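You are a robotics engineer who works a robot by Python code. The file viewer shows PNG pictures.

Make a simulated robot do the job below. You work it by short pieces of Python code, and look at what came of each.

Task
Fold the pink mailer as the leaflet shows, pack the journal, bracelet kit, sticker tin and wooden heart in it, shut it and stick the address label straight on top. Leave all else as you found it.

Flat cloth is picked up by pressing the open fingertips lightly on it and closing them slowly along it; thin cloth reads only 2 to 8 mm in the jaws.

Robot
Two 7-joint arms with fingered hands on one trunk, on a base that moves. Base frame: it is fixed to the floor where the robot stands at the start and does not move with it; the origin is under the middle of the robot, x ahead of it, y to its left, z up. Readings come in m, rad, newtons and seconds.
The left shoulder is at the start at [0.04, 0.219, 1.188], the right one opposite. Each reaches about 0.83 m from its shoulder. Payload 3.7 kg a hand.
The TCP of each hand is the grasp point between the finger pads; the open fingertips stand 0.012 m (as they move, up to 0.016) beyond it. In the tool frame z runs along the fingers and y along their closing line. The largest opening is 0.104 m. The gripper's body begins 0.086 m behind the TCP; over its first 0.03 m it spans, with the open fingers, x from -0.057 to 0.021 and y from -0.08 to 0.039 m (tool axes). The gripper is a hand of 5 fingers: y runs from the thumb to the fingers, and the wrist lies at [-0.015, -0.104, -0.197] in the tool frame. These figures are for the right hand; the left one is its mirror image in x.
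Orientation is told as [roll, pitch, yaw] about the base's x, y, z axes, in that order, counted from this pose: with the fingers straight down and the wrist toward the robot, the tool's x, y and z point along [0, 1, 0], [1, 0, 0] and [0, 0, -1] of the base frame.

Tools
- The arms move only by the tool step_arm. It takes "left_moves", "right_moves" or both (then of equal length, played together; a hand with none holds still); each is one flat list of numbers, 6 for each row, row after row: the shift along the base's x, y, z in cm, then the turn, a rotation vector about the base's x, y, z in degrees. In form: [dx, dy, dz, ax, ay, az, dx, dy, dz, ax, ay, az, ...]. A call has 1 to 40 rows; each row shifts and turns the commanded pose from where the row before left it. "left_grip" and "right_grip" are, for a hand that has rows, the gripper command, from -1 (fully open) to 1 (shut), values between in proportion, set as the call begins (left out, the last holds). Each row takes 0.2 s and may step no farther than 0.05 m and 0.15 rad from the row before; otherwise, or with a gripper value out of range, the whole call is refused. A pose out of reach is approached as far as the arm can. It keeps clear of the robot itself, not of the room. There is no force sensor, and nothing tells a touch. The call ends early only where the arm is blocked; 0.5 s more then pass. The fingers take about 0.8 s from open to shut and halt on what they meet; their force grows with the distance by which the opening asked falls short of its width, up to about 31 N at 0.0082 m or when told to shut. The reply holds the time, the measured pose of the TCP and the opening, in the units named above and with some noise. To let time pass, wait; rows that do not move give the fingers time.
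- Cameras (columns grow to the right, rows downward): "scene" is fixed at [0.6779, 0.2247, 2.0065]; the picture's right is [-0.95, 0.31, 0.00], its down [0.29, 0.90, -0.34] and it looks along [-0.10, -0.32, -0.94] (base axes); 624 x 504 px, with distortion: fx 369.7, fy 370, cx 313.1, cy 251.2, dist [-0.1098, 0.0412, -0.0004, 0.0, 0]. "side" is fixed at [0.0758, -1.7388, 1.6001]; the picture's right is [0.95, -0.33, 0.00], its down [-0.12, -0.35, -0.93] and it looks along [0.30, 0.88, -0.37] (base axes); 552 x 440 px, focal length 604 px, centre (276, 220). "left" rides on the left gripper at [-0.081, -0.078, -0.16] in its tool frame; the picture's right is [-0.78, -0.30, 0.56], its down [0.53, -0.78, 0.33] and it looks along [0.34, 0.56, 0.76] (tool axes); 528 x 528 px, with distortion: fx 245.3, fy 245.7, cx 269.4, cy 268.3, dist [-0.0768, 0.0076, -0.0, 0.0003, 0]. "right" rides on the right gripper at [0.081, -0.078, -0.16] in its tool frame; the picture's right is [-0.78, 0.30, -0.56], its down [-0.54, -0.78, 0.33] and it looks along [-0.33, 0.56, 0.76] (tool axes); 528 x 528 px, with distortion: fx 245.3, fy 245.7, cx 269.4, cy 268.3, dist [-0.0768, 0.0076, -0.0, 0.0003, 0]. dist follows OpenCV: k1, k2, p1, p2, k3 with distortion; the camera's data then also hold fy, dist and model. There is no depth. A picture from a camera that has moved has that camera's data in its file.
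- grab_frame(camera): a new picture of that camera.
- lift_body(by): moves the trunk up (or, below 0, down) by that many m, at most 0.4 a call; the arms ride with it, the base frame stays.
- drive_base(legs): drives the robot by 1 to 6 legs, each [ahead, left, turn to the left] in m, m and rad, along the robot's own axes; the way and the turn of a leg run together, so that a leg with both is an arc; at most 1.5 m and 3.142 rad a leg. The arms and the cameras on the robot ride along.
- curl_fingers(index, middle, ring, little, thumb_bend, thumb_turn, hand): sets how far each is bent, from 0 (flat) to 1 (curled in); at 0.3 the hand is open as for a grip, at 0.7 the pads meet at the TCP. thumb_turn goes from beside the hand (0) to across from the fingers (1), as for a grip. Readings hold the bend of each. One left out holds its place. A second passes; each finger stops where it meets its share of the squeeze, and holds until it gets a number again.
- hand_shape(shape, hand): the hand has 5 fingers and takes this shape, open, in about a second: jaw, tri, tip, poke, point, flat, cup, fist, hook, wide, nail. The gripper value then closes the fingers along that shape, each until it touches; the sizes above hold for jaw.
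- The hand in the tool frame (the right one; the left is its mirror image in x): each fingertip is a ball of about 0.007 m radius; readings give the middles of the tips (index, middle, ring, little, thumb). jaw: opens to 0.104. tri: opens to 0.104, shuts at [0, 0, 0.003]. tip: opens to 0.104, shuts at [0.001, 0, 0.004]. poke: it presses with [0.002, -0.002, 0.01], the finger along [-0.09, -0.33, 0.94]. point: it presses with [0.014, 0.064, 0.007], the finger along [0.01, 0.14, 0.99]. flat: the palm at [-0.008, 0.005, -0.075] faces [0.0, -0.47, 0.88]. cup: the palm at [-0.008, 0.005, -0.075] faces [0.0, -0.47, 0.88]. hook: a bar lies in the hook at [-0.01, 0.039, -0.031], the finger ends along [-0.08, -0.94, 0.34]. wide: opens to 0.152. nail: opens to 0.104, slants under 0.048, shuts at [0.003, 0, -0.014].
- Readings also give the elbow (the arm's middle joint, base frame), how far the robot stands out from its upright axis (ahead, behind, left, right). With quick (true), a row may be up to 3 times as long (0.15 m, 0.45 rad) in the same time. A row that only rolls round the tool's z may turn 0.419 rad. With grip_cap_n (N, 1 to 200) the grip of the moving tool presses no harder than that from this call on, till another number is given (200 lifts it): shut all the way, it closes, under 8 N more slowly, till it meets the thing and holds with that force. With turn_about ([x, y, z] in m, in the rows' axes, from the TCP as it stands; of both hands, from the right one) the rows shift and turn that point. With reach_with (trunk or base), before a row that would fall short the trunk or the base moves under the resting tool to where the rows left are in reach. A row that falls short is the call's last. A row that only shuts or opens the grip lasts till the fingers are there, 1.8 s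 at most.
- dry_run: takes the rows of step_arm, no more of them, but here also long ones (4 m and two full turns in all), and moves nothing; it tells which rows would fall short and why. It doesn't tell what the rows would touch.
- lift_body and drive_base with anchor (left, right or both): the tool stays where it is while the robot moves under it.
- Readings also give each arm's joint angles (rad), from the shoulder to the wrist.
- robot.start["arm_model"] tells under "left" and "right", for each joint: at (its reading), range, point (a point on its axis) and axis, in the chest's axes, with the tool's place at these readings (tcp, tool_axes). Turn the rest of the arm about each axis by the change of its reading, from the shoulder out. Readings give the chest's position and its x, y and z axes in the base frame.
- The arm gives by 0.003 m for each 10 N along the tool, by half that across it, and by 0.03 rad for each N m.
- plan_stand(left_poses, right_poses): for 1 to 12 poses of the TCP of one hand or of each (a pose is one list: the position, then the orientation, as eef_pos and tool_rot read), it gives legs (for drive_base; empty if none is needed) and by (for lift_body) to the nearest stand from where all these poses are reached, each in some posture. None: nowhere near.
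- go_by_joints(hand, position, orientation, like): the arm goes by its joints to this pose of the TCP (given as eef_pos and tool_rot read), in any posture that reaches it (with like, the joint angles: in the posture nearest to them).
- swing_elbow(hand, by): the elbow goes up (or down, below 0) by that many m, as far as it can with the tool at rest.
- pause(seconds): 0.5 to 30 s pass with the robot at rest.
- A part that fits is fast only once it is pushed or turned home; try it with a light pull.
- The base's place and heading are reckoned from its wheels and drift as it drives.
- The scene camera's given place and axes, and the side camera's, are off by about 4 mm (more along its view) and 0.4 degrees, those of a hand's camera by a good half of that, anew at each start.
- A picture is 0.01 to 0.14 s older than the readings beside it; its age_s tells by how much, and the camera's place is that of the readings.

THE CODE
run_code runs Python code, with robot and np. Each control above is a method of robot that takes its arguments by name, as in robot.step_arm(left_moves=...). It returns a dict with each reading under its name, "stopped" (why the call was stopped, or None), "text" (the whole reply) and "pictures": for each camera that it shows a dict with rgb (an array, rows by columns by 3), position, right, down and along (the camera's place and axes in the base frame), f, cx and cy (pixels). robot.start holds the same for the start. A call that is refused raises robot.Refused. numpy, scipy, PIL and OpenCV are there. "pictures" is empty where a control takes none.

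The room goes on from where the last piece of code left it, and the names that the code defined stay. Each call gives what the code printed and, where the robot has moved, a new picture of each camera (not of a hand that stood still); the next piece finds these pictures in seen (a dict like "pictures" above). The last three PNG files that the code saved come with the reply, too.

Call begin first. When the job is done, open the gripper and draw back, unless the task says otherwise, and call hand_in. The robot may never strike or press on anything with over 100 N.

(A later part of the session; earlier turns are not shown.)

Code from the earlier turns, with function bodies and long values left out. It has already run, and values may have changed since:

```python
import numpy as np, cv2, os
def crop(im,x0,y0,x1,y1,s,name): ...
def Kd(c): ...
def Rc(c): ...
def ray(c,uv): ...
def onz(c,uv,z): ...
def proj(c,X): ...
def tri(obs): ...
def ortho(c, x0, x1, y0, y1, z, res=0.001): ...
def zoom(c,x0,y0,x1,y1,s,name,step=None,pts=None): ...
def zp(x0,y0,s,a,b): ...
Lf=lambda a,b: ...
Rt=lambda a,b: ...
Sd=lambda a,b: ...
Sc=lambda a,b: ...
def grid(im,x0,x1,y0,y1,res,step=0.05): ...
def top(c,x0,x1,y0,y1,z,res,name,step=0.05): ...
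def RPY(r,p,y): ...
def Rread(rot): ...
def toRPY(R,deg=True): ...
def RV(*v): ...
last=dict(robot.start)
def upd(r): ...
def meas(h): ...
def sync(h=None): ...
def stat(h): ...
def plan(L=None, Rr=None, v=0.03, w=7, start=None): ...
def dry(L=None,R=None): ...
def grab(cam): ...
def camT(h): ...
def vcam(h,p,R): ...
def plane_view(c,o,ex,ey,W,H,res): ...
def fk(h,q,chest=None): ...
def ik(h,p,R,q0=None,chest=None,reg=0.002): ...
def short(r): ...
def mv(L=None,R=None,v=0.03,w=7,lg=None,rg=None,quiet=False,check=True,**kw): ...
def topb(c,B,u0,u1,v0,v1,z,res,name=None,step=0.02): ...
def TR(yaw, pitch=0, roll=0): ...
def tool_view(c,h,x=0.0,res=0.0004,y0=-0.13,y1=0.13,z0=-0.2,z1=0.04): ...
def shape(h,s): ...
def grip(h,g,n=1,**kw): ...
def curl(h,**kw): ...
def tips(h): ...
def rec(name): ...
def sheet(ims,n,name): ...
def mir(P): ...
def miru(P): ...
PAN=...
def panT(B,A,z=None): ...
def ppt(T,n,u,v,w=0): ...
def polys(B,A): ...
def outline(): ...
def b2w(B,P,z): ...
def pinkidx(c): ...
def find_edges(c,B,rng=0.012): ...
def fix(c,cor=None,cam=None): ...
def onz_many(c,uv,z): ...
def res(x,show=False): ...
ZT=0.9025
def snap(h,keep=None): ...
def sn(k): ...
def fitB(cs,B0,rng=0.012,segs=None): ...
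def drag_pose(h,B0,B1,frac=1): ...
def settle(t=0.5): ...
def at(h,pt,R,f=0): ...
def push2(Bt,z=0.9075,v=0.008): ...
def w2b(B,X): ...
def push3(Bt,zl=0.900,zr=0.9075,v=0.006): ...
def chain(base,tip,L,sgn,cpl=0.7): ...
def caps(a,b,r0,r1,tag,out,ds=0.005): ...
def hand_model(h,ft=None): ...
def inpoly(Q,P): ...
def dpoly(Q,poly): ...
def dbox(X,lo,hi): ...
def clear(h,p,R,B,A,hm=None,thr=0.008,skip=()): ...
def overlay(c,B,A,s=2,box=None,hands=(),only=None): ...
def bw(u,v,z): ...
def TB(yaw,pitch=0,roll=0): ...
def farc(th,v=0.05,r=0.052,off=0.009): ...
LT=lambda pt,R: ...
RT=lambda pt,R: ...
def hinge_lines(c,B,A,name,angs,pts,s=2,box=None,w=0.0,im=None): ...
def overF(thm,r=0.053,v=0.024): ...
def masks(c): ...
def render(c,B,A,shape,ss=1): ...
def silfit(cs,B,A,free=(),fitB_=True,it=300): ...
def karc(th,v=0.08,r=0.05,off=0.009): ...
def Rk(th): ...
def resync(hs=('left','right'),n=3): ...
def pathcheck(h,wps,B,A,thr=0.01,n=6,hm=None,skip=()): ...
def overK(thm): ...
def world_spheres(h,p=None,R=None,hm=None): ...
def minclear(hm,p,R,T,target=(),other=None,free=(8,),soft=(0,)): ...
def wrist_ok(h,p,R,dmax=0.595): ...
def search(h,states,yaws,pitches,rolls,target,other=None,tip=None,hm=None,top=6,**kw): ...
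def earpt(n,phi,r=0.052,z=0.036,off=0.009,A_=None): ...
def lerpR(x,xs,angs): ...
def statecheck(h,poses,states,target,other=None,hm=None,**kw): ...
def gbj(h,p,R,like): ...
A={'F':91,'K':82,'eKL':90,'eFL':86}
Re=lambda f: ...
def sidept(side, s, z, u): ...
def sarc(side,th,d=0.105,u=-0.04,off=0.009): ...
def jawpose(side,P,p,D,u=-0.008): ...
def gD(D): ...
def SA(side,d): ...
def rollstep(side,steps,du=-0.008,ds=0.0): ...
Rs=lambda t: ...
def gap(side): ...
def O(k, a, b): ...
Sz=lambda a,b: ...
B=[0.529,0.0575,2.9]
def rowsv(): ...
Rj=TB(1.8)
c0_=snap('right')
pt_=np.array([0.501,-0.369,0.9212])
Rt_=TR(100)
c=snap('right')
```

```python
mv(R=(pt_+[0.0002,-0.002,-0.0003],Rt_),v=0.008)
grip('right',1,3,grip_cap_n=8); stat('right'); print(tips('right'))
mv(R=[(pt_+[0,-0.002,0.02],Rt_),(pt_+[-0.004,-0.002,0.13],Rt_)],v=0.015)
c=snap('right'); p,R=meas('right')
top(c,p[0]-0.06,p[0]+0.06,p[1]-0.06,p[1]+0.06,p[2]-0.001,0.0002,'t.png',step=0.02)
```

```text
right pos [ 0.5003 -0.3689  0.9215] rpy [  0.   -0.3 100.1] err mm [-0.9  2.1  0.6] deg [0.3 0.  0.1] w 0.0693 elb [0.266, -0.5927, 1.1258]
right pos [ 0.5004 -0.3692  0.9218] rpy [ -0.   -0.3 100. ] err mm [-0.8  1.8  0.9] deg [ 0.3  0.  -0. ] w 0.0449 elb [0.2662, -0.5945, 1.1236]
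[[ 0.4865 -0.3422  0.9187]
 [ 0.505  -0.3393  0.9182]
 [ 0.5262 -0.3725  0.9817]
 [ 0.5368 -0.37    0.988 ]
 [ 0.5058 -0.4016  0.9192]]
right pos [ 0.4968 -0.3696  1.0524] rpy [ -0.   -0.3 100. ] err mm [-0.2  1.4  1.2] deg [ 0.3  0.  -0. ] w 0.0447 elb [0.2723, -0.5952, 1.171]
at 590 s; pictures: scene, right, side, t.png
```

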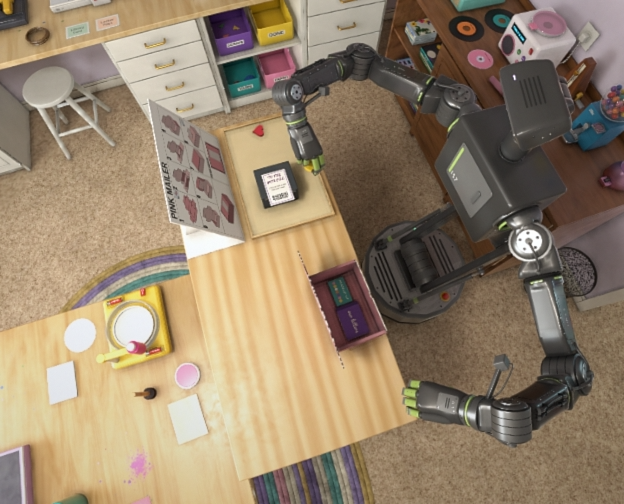

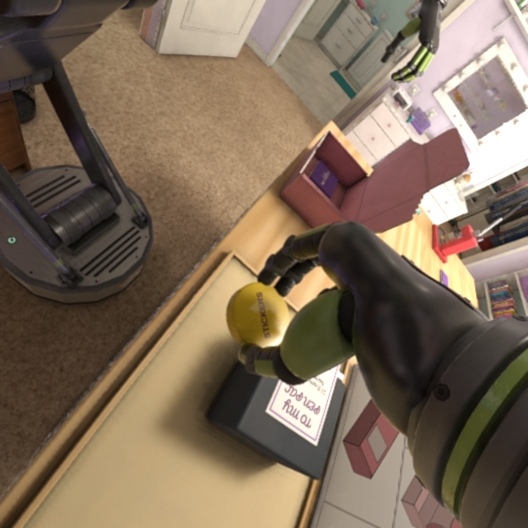

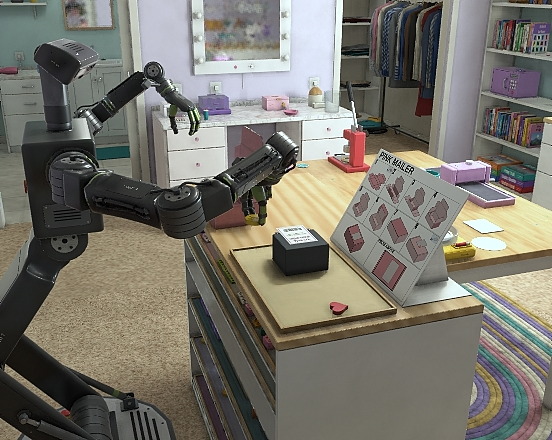

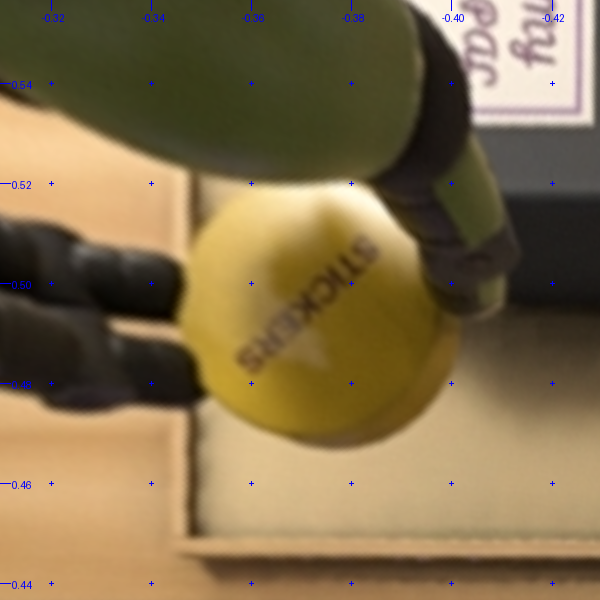

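```python
Rj=TB(5)
W=[(np.array([0.49,-0.30,1.06]),TR(45)),(np.array([0.50,-0.15,1.055]),Rj),(bw(-0.012,0.036,0.14),Rj),(bw(-0.004,0.036,0.09),Rj),(bw(-0.004,0.036,0.036),Rj)]
pathcheck('right',W,B,A)
mv(R=W[:3]); mv(R=W[3:],v=0.02)
c=snap('right'); cl=snap('left')
sheet([overlay(c,B,A,s=3,box=(100,150,400,450)),overlay(cl,B,A,s=4,box=(280,50,470,260))],2,'o.png')
```

```text
right near: {}
right pos [0.5154 0.0951 1.0431] rpy [-0.1  0.   8. ] err mm [0.2 2.3 0.6] deg [-0.1 -0.   0.1] w 0.0456 elb [0.3639, -0.2281, 1.2213]
right pos [0.5228 0.0944 0.9398] rpy [-0.1 -0.1  8. ] err mm [-0.4  1.1  1.3] deg [-0.  -0.1  0.1] w 0.0457 elb [0.3649, -0.2237, 1.1594]
at 598 s; pictures: scene, right, side, o.png
```

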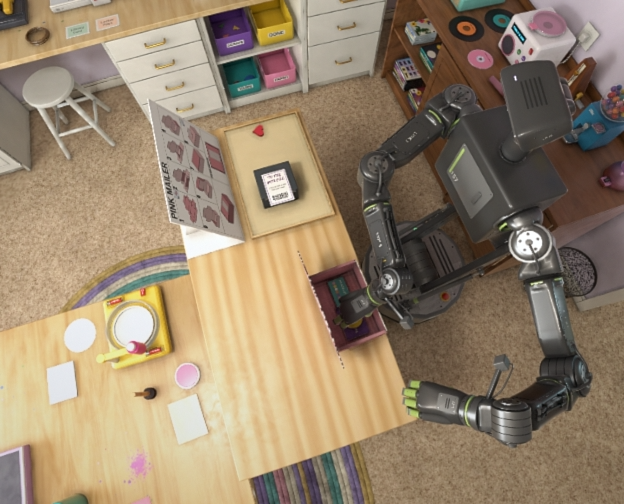

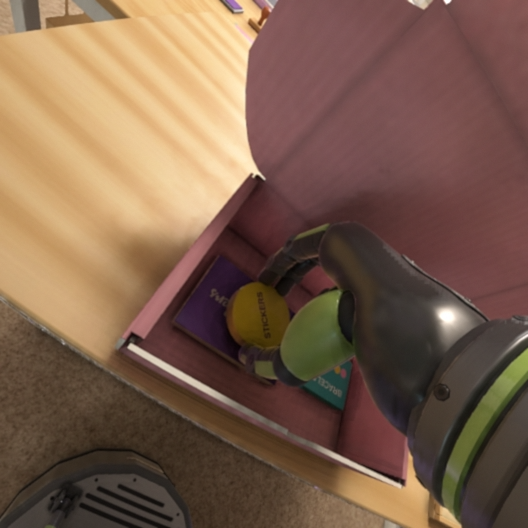

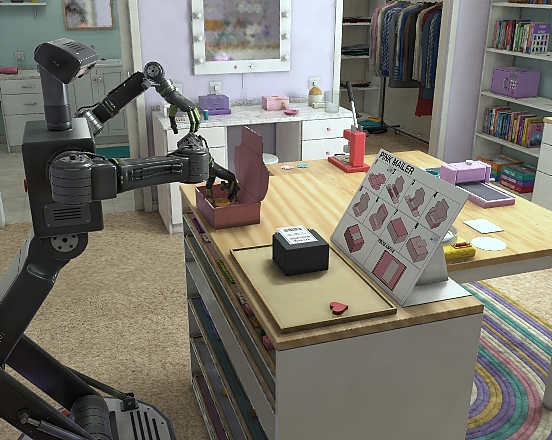

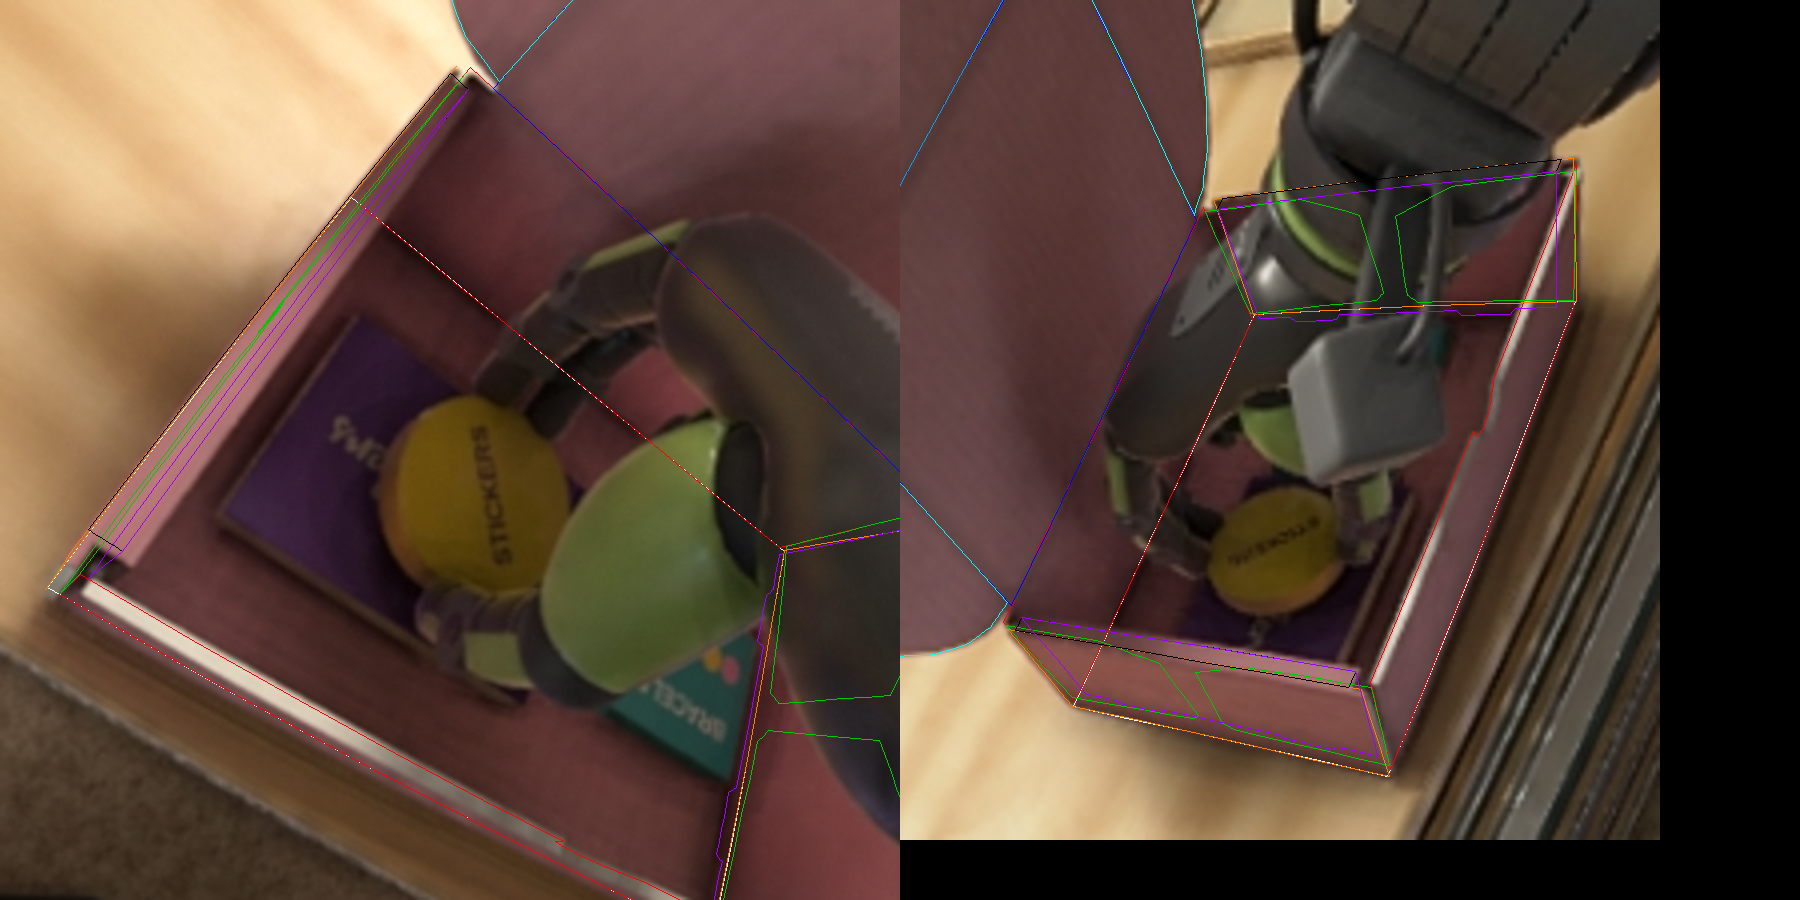

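```python
mv(R=(bw(-0.003,0.036,0.025),Rj),v=0.004)
grip('right',-0.25,3)
mv(R=[(bw(-0.005,0.036,0.07),Rj),(bw(-0.02,0.0,0.15),TB(0))],v=0.02)
c=snap('right')
topb(c,B,-0.09,0.09,-0.13,0.13,0.92,0.0003,'t.png')
ph=np.array([0.607,-0.639,0.9212]); Rh_=TR(0)
W=[(np.array([0.50,-0.15,1.06]),TR(0)),(np.array([0.51,-0.52,1.06]),Rh_),(ph+[-0.02,0,0.11],Rh_),(ph+[0,-0.002,0.028],Rh_)]
pathcheck('right',W,B,A,thr=0.02)
mv(R=W[:3]); mv(R=W[3],v=0.02)
settle(0.5); stat('right')
c=snap('right')
top(c,0.55,0.67,-0.70,-0.58,0.920,0.00015,'t2.png',step=0.02)
```

```text
right pos [0.5243 0.0958 0.9277] rpy [-0.1  0.   8. ] err mm [0.1 2.5 0.2] deg [-0.1 -0.   0.1] w 0.0457 elb [0.3637, -0.2226, 1.1484]
right pos [0.5086 0.0584 1.0535] rpy [ 0.1 -0.2  3. ] err mm [-0.4  1.9  1. ] deg [ 0.1 -0.2  0.1] w 0.0652 elb [0.3707, -0.2577, 1.2234]
right near: {}
right pos [ 0.5872 -0.6383  1.0317] rpy [-0.1 -0.1  0. ] err mm [0.2 0.7 0.5] deg [-0.1 -0.1 -0. ] w 0.0652 elb [0.1926, -0.6395, 1.1821]
right pos [ 0.608  -0.6388  0.9493] rpy [-0.1  0.   0. ] err mm [1.  2.2 0.1] deg [-0.1  0.   0. ] w 0.0652 elb [0.2116, -0.63, 1.1582]
right pos [ 0.6079 -0.6388  0.9495] rpy [-0.1 -0.1  0. ] err mm [0.9 2.2 0.3] deg [-0.1 -0.1 -0. ] w 0.0652 elb [0.2116, -0.63, 1.1582]
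at 611 s; pictures: scene, right, side, t.png, t2.png
```

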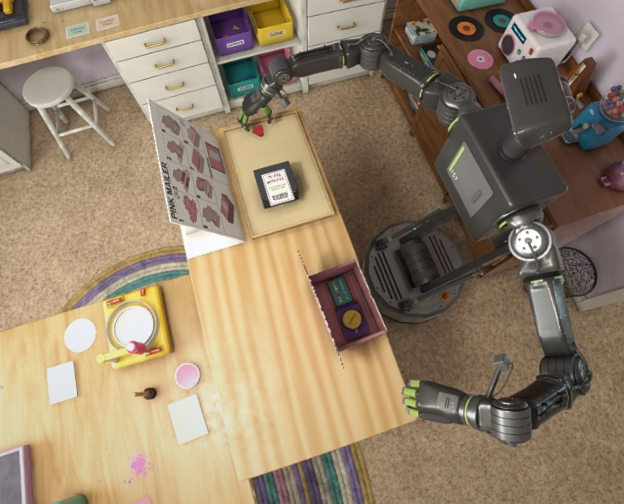

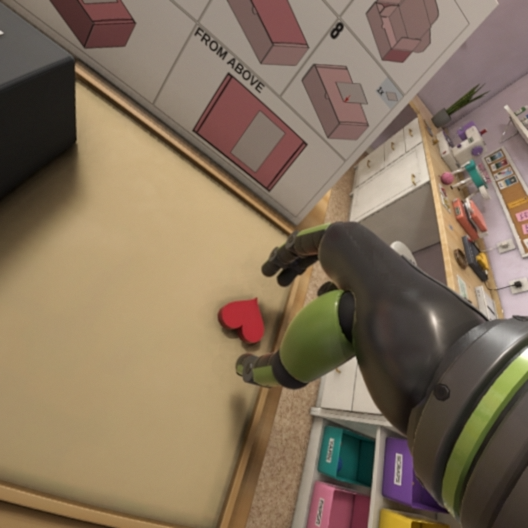

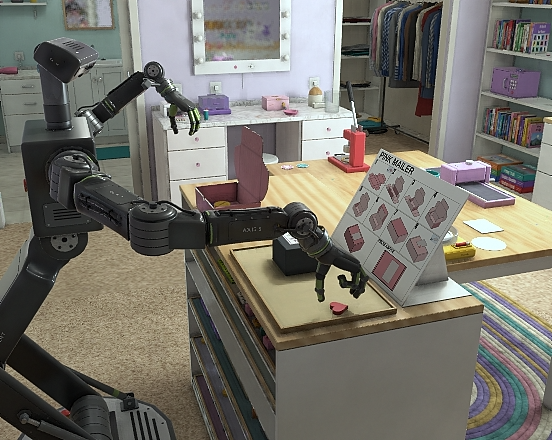

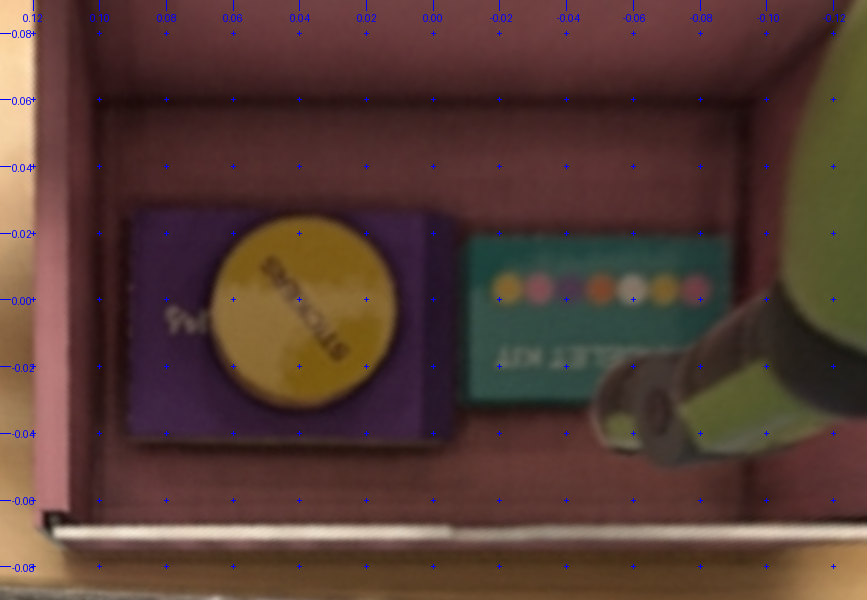

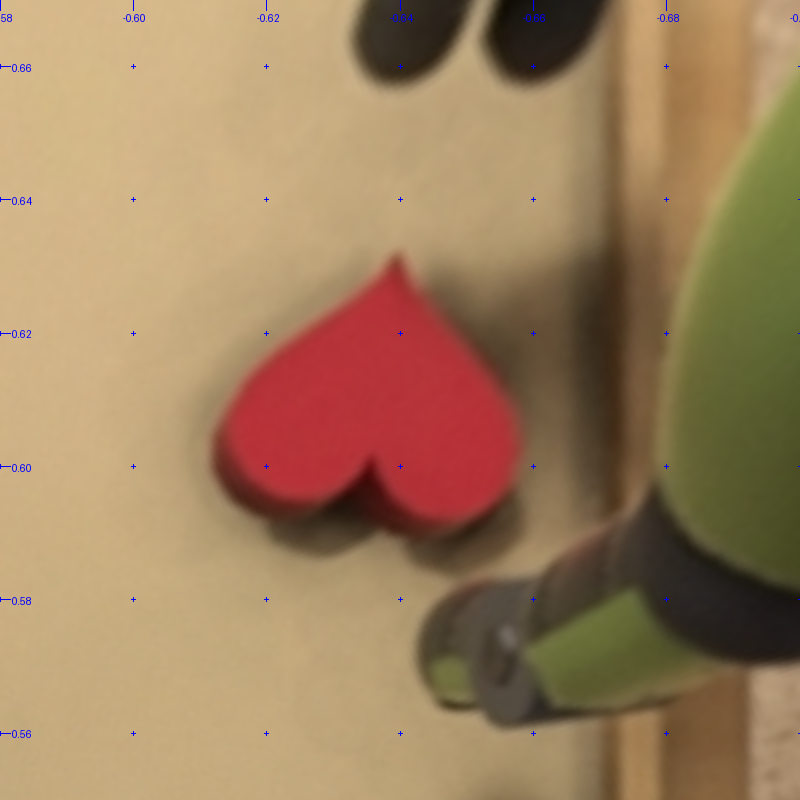

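```python
ph=np.array([0.6092,-0.6388,0.9210]); Rh_=TR(-7)
mv(R=[(ph+[0,0,0.02],Rh_),(ph,Rh_)],v=0.008)
grip('right',1,3,grip_cap_n=6); stat('right'); print(tips('right'))
mv(R=[(ph+[0,0,0.02],Rh_),(ph+[-0.02,0.01,0.12],Rh_)],v=0.015)
c=snap('right'); p,R=meas('right')
top(c,p[0]-0.06,p[0]+0.06,p[1]-0.06,p[1]+0.06,p[2]-0.001,0.0002,'t.png',step=0.02)
```

```text
right pos [ 0.6107 -0.6375  0.922 ] rpy [ 0.1  0.1 -6.7] err mm [1.5 1.3 1. ] deg [0.1 0.1 0.3] w 0.0652 elb [0.2097, -0.6327, 1.1495]
right pos [ 0.6107 -0.6374  0.9223] rpy [ 0.1  0.1 -6.7] err mm [1.5 1.4 1.3] deg [0.1 0.1 0.3] w 0.0271 elb [0.2097, -0.6327, 1.1495]
[[ 0.6312 -0.6307  0.9184]
 [ 0.6271 -0.6492  0.9185]
 [ 0.6011 -0.6616  0.9852]
 [ 0.5995 -0.6719  0.9913]
 [ 0.5861 -0.6348  0.9196]]
right pos [ 0.5893 -0.6269  1.0414] rpy [ 0.1  0.  -6.7] err mm [0.1 1.9 0.4] deg [ 0.1 -0.   0.3] w 0.0267 elb [0.1926, -0.638, 1.1851]
at 617 s; pictures: scene, right, side, t.png
```

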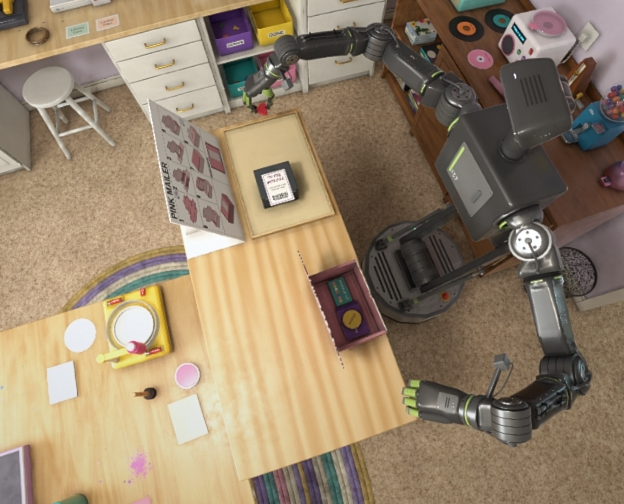

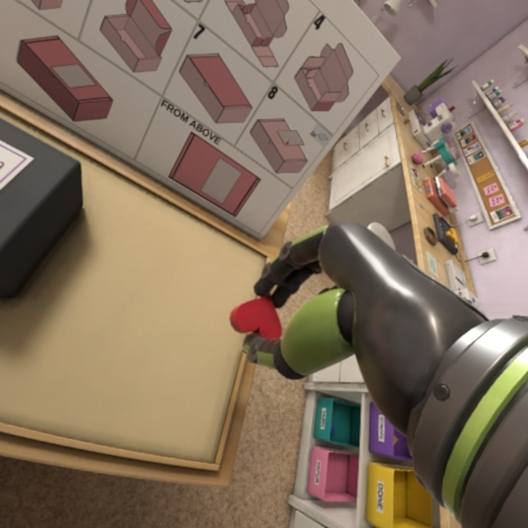

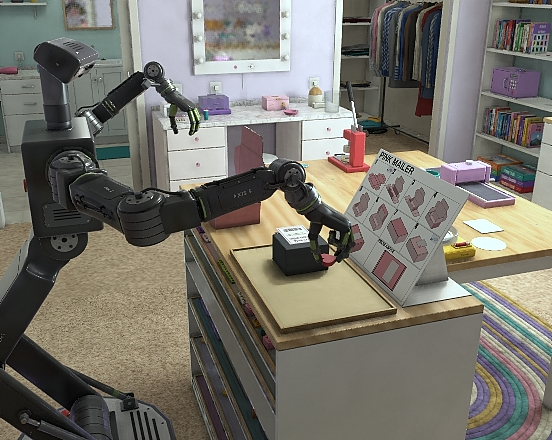

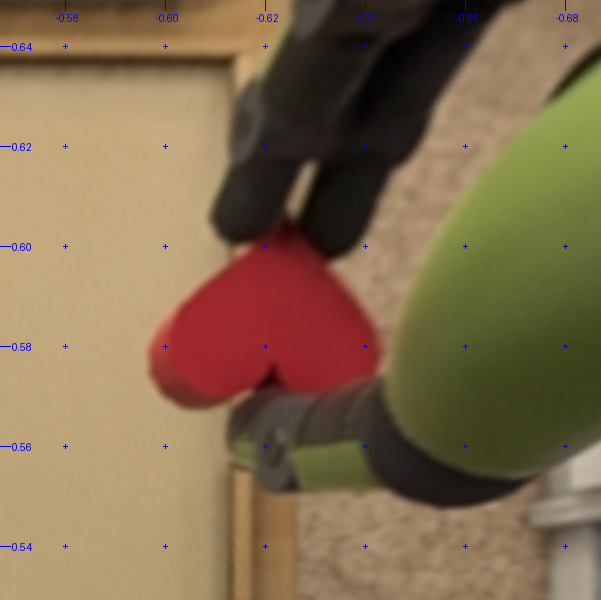

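```python
Rj=TB(0)
W=[(np.array([0.51,-0.52,1.05]),TR(0)),(np.array([0.50,-0.15,1.055]),Rj),(bw(-0.01,-0.045,0.14),Rj),(bw(0.002,-0.045,0.09),Rj),(bw(0.002,-0.045,0.036),Rj)]
pathcheck('right',W+[(bw(0.002,-0.045,0.025),Rj)],B,A,thr=0.015)
mv(R=W[:3]); mv(R=W[3:],v=0.02)
c=snap('right'); cl=snap('left')
sheet([overlay(c,B,A,s=3,box=(100,150,400,450)),overlay(cl,B,A,s=4,box=(280,50,470,260))],2,'o.png')
```

```text
right near: {(5, 'base', 'itip'): 14.1, (5, 'base', 'mtip'): 14.3}
right pos [0.52   0.0156 1.044 ] rpy [0.1 0.1 3.1] err mm [-1.3  3.5  1.5] deg [0.1 0.1 0.2] w 0.0266 elb [0.3811, -0.299, 1.2276]
right pos [0.5324 0.0149 0.9385] rpy [0.2 0.  3.1] err mm [-0.9  2.2  0. ] deg [0.2 0.  0.2] w 0.0266 elb [0.3868, -0.2984, 1.1538]
at 624 s; pictures: scene, right, side, o.png
```

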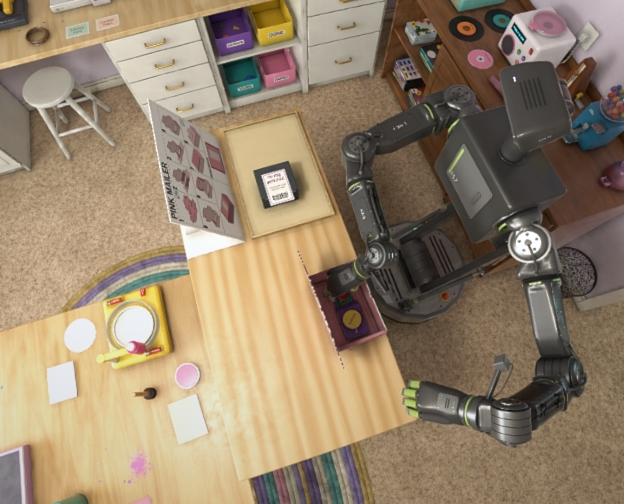

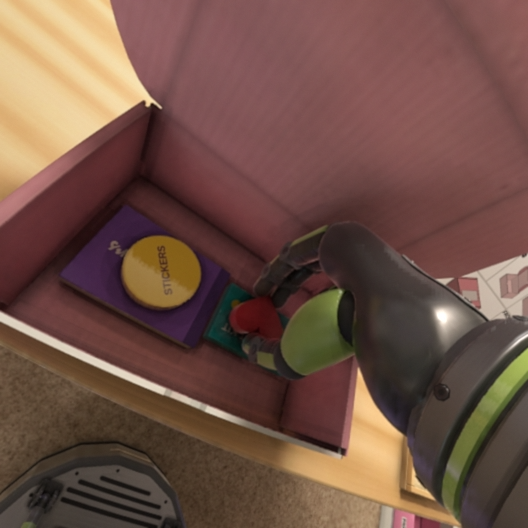

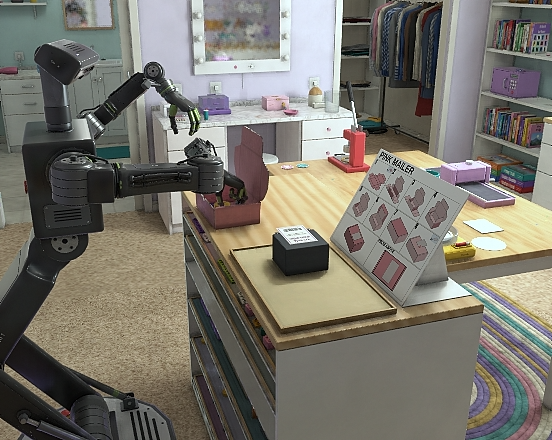

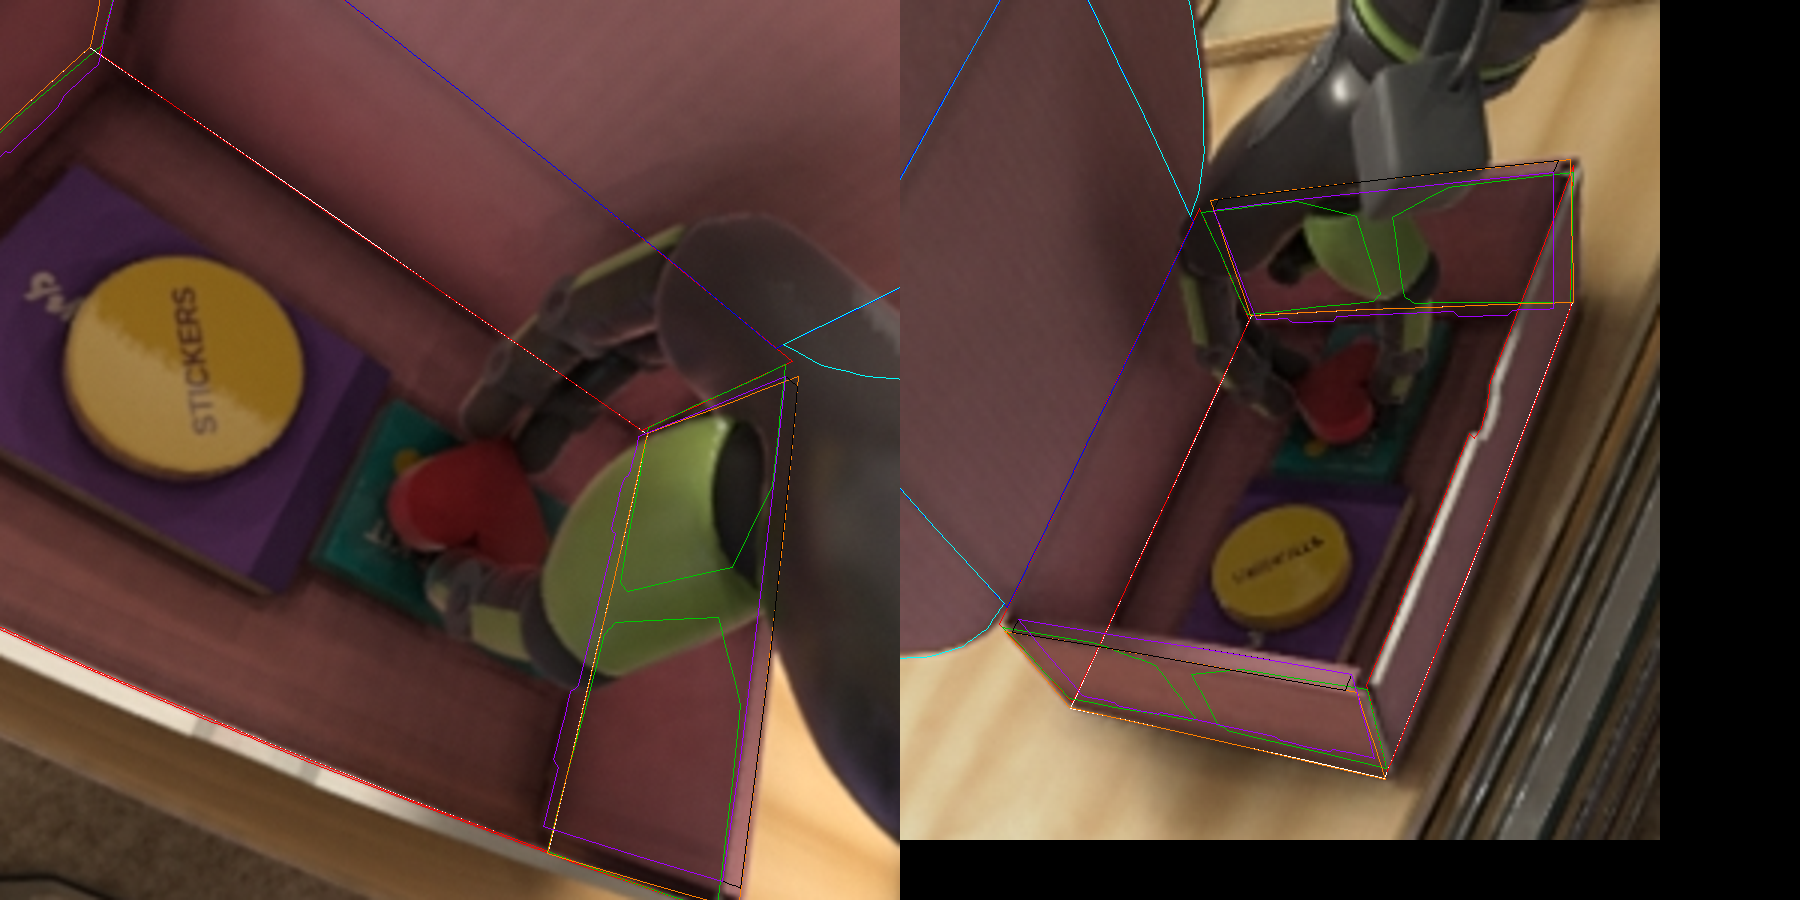

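```python
mv(R=(bw(0.002,-0.047,0.0265),Rj),v=0.004)
grip('right',0.05,3)
mv(R=[(bw(0.0,-0.047,0.07),Rj),(bw(-0.03,-0.06,0.15),TB(0))],v=0.02)
c=snap('right')
topb(c,B,-0.09,0.09,-0.13,0.13,0.92,0.0003,'t.png')
print(last.keys() if hasattr(last,'keys') else last)
```

```text
right pos [0.5328 0.0132 0.9289] rpy [0.1 0.  3.1] err mm [-0.6  2.5 -0.1] deg [0.1 0.  0.2] w 0.0266 elb [0.3818, -0.3006, 1.1485]
right pos [ 0.5006 -0.0025  1.0528] rpy [0.2 0.  3.1] err mm [-1.5  1.4  0.3] deg [0.2 0.  0.2] w 0.0497 elb [0.3833, -0.3198, 1.227]
dict_keys(['stopped', 'text', 't', 'left_eef_pos', 'left_tool_rot', 'left_grip_width', 'left_shape', 'left_bend', 'left_fingertips', 'left_joint angles', 'left_elbow', 'right_eef_pos', 'right_tool_rot', 'right_grip_width', 'right_shape', 'right_bend', 'right_fingertips', 'right_joint angles', 'right_elbow', 'trunk travel left (down, up)', 'robot x, y, heading', 'stands out', 'chest position', 'chest axes', 'pictures', 'arm_model', "right joints allow a turn about the tool's z of", 'right hand out of reach, approached as far as the arm can', "left joints allow a turn about the tool's z of", 'left hand out of reach, approached as far as the arm can'])
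at 629 s; pictures: scene, right, side, t.png
```

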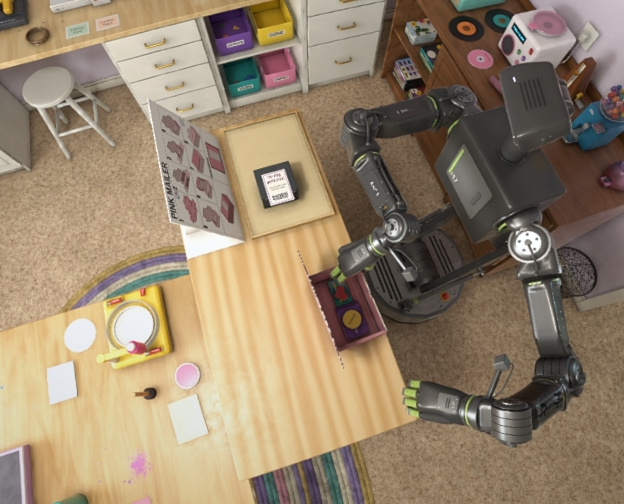

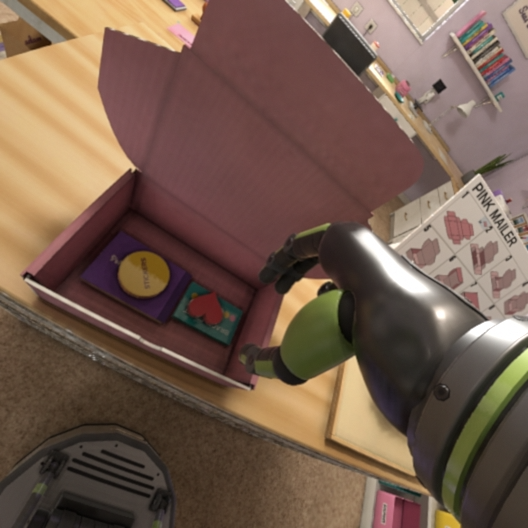

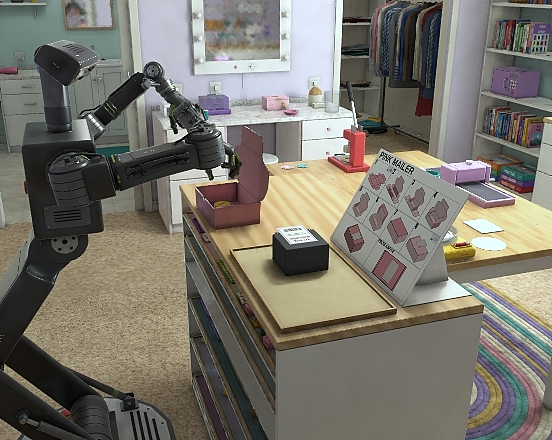

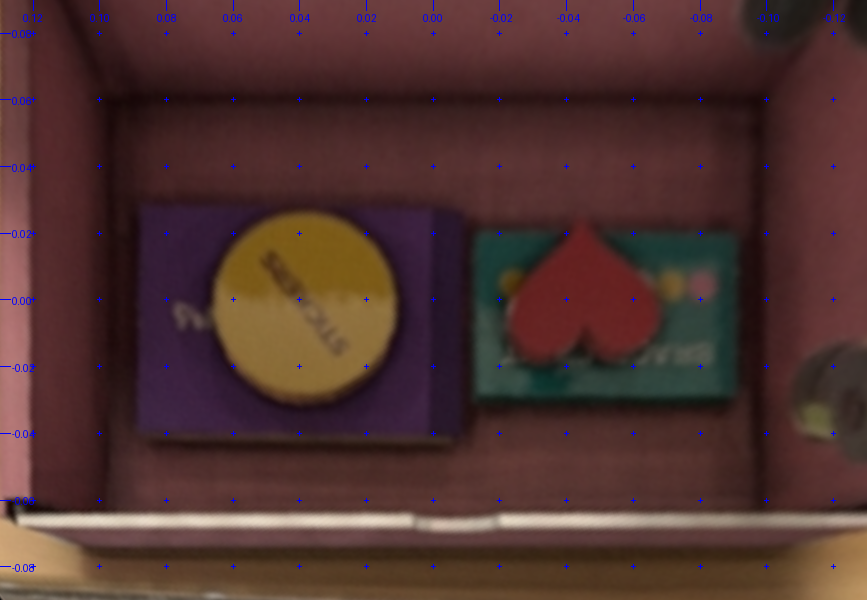

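```python
np.set_printoptions(precision=4,suppress=True,linewidth=160)
for k in ('F','K','lid','wL','tuck','sL','iL','oL','eKL'):
    print(k, PAN[k][:3], np.array(PAN[k][3]).round(4).tolist())
```

```text
F ('base', (-0.0715, 0), (0, 1)) [[-0.0715, -0.11], [-0.1405, -0.11], [-0.1405, -0.011], [-0.133, -0.007], [-0.13, 0.0], [-0.133, 0.007], [-0.1405, 0.011], [-0.1405, 0.11], [-0.0715, 0.11]]
K ('base', (0.0715, 0), (0, -1)) [[0.0715, -0.11], [0.14, -0.11], [0.14, 0.11], [0.0715, 0.11]]
lid ('K', (0.14, 0), (0, -1)) [[0.14, -0.102], [0.279, -0.102], [0.279, 0.102], [0.14, 0.102]]
wL ('lid', (0, 0.102), (1, 0)) [[0.143, 0.102], [0.146, 0.116], [0.154, 0.129], [0.168, 0.142], [0.184, 0.152], [0.201, 0.16], [0.25, 0.16], [0.272, 0.102]]
tuck ('lid', (0.279, 0), (0, -1)) [[0.279, -0.097], [0.32, -0.097], [0.333, -0.091], [0.338, -0.078], [0.338, 0.078], [0.333, 0.091], [0.32, 0.097], [0.279, 0.097]]
sL ('oL', (0, 0.182), (1, 0)) [[-0.068, 0.182], [-0.068, 0.188], [0.068, 0.188], [0.068, 0.182]]
iL ('sL', (0, 0.188), (1, 0)) [[-0.068, 0.188], [-0.066, 0.254], [-0.05, 0.254], [-0.048, 0.257], [-0.028, 0.257], [-0.026, 0.254], [0.026, 0.254], [0.028, 0.257], [0.048, 0.257], [0.05, 0.254], [0.066, 0.254], [0.068, 0.188]]
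oL ('base', (0, 0.113), (1, 0)) [[-0.072, 0.113], [-0.072, 0.182], [0.072, 0.182], [0.072, 0.113]]
eKL ('K', (0, 0.11), (1, 0)) [[0.075, 0.11], [0.075, 0.173], [0.079, 0.177], [0.122, 0.177], [0.1345, 0.154], [0.1375, 0.11]]
at 629 s; pictures: none, as the robot has not moved
```

```python
mv(L=(np.array([0.43,0.16,1.14]),TR(-35)),R=(np.array([0.42,-0.36,1.12]),TR(30)))
shape('left','point'); shape('right','point')
r=upd(robot.drive_base(legs=[[0.05,0.185,0.0]]))
print(r['stopped'],last['robot x, y, heading'],last['chest position'])
resync()
stat('left');stat('right')
cs=[snap('scene'),snap('left'),snap('right')]
Bn,An=silfit(cs[1:],B,A,free=('K',))
sheet([overlay(cs[1],B,A,s=2),overlay(cs[2],B,A,s=2)],2,'o.png')
print(last['left_joint angles'],last['right_joint angles'])
```

```text
left pos [0.4298 0.161  1.1399] rpy [  0.1   0.1 -34.6] err mm [-0.2  1.  -0.1] deg [0.1 0.  0.4] w 0.0396 elb [0.2068, 0.3745, 1.1242]
right pos [ 0.4192 -0.3574  1.1203] rpy [-0.1 -0.2 29.9] err mm [-0.8  2.6  0.3] deg [ 0.1 -0.2 -0.1] w 0.0497 elb [0.1791, -0.6415, 1.2001]
None [0.0791, 0.0572, 0.004] [0.0802, 0.0585, 1.1753]
left pos [0.478  0.3466 1.1393] rpy [  0.1   0.1 -34.6] err mm [-0.5  0.   0.1] deg [-0.  0.  0.] w 0.0958 elb [0.2545, 0.5585, 1.1278]
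right pos [ 0.4677 -0.1725  1.1211] rpy [-0.1 -0.2 29.9] err mm [-0.1 -0.1  0. ] deg [ 0. -0.  0.] w 0.0958 elb [0.2302, -0.4599, 1.1985]
sil [0.529  0.0563 3.068 ] {'F': 88, 'K': np.float64(86.4), 'eKL': 90, 'eFL': 90, 'eKR': 90, 'eFR': 90, 'oR': 90, 'sR': 90, 'iR': 90, 'oL': 90, 'sL': 90, 'iL': 90} 118
[1.094, 1.115, -0.344, 2.04, 1.602, -1.737, 0.187] [1.703, 1.276, -1.159, 2.22, 1.642, -1.389, 0.478]
at 640 s; pictures: scene, right, left, side
```

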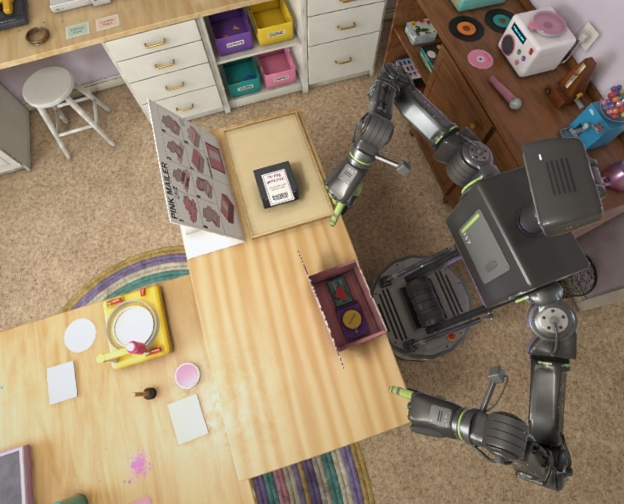

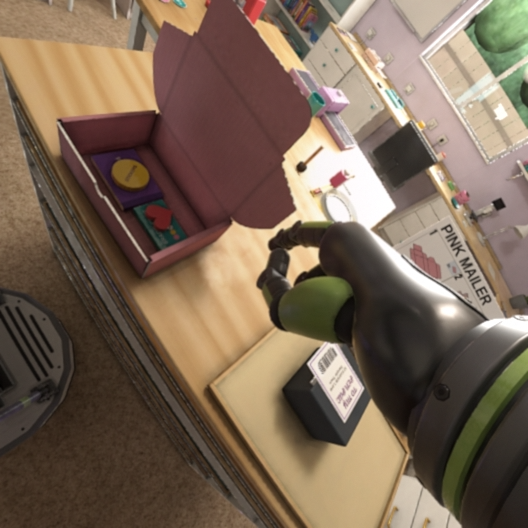

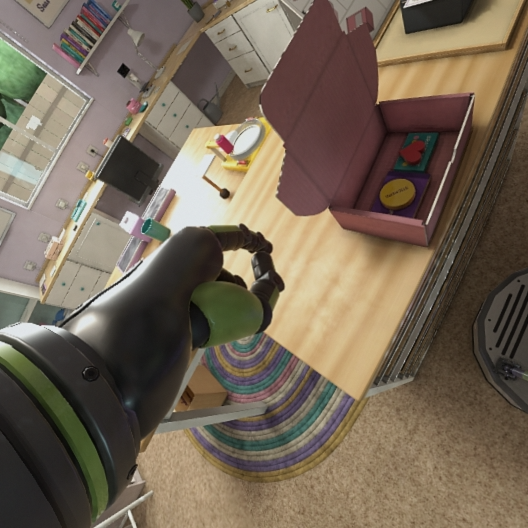

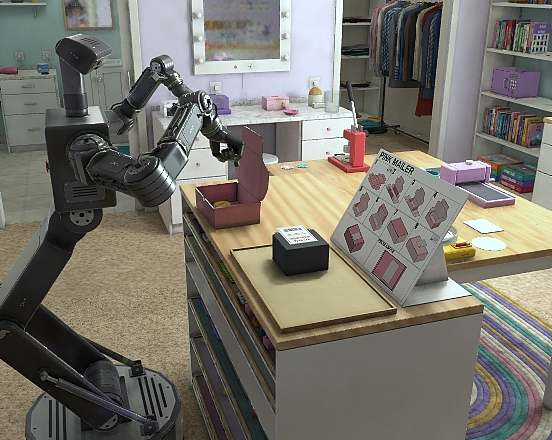

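```python
print(last['left_fingertips'],last['right_fingertips'])
B=[0.529,0.0568,3.0]
sheet([overlay(cs[1],B,A,s=3,box=(240,0,500,270)),overlay(cs[2],B,A,s=3,box=(40,0,330,290))],2,'o.png')
def PP(n,u,v,w,Ax=None,Bx=None): return ppt(panT(B if Bx is None else Bx,{**A,**(Ax or {})},ZT-0.0012),n,u,v,w)
RB=0.0085
for v in (0.0,0.04,0.075):
    print('supporter v',v)
    st=[(PP('lid',0.262,v,RB),{**A,'tuck':a}) for a in (0,105)]
    search('left',st,range(-90,30,15),range(-90,-10,15),range(-90,100,15),('lid',),top=5)
```

```text
[[-0.014, 0.0624, 0.0003], [0.0108, -0.0075, -0.0572], [0.025, -0.0096, -0.0625], [0.0363, -0.0097, -0.0674], [-0.0178, 0.0316, -0.0267]] [[0.0128, 0.0623, -0.0003], [-0.0102, -0.0067, -0.0564], [-0.0253, -0.0095, -0.0635], [-0.0378, -0.0109, -0.0657], [0.0174, 0.0302, -0.0268]]
supporter v 0.0
(np.float64(4.3), 0, -15, -90, 'tuck:ttip')
(np.float64(4.2), -30, -75, -15, 'tuck:index')
(np.float64(3.5), -75, -60, 75, 'tuck:index')
(np.float64(3.3), -60, -60, 75, 'tuck:index')
(np.float64(3.2), 0, -60, -60, 'lid:little')
supporter v 0.04
(np.float64(6.0), 0, -75, -45, 'tuck:itip')
(np.float64(6.0), 15, -45, -75, 'tuck:index')
(np.float64(6.0), 15, -30, -90, 'tuck:itip')
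(np.float64(5.7), -15, -75, -30, 'wL:little')
(np.float64(5.6), 15, -75, -60, 'table:wrist')
supporter v 0.075
(np.float64(6.0), 0, -75, -45, 'tuck:itip')
(np.float64(6.0), 15, -75, -45, 'tuck:itip')
(np.float64(6.0), 15, -45, -75, 'tuck:itip')
(np.float64(6.0), 15, -30, -90, 'tuck:itip')
(np.float64(5.9), -90, -75, 60, 'tuck:itip')
at 640 s; pictures: o.png
```

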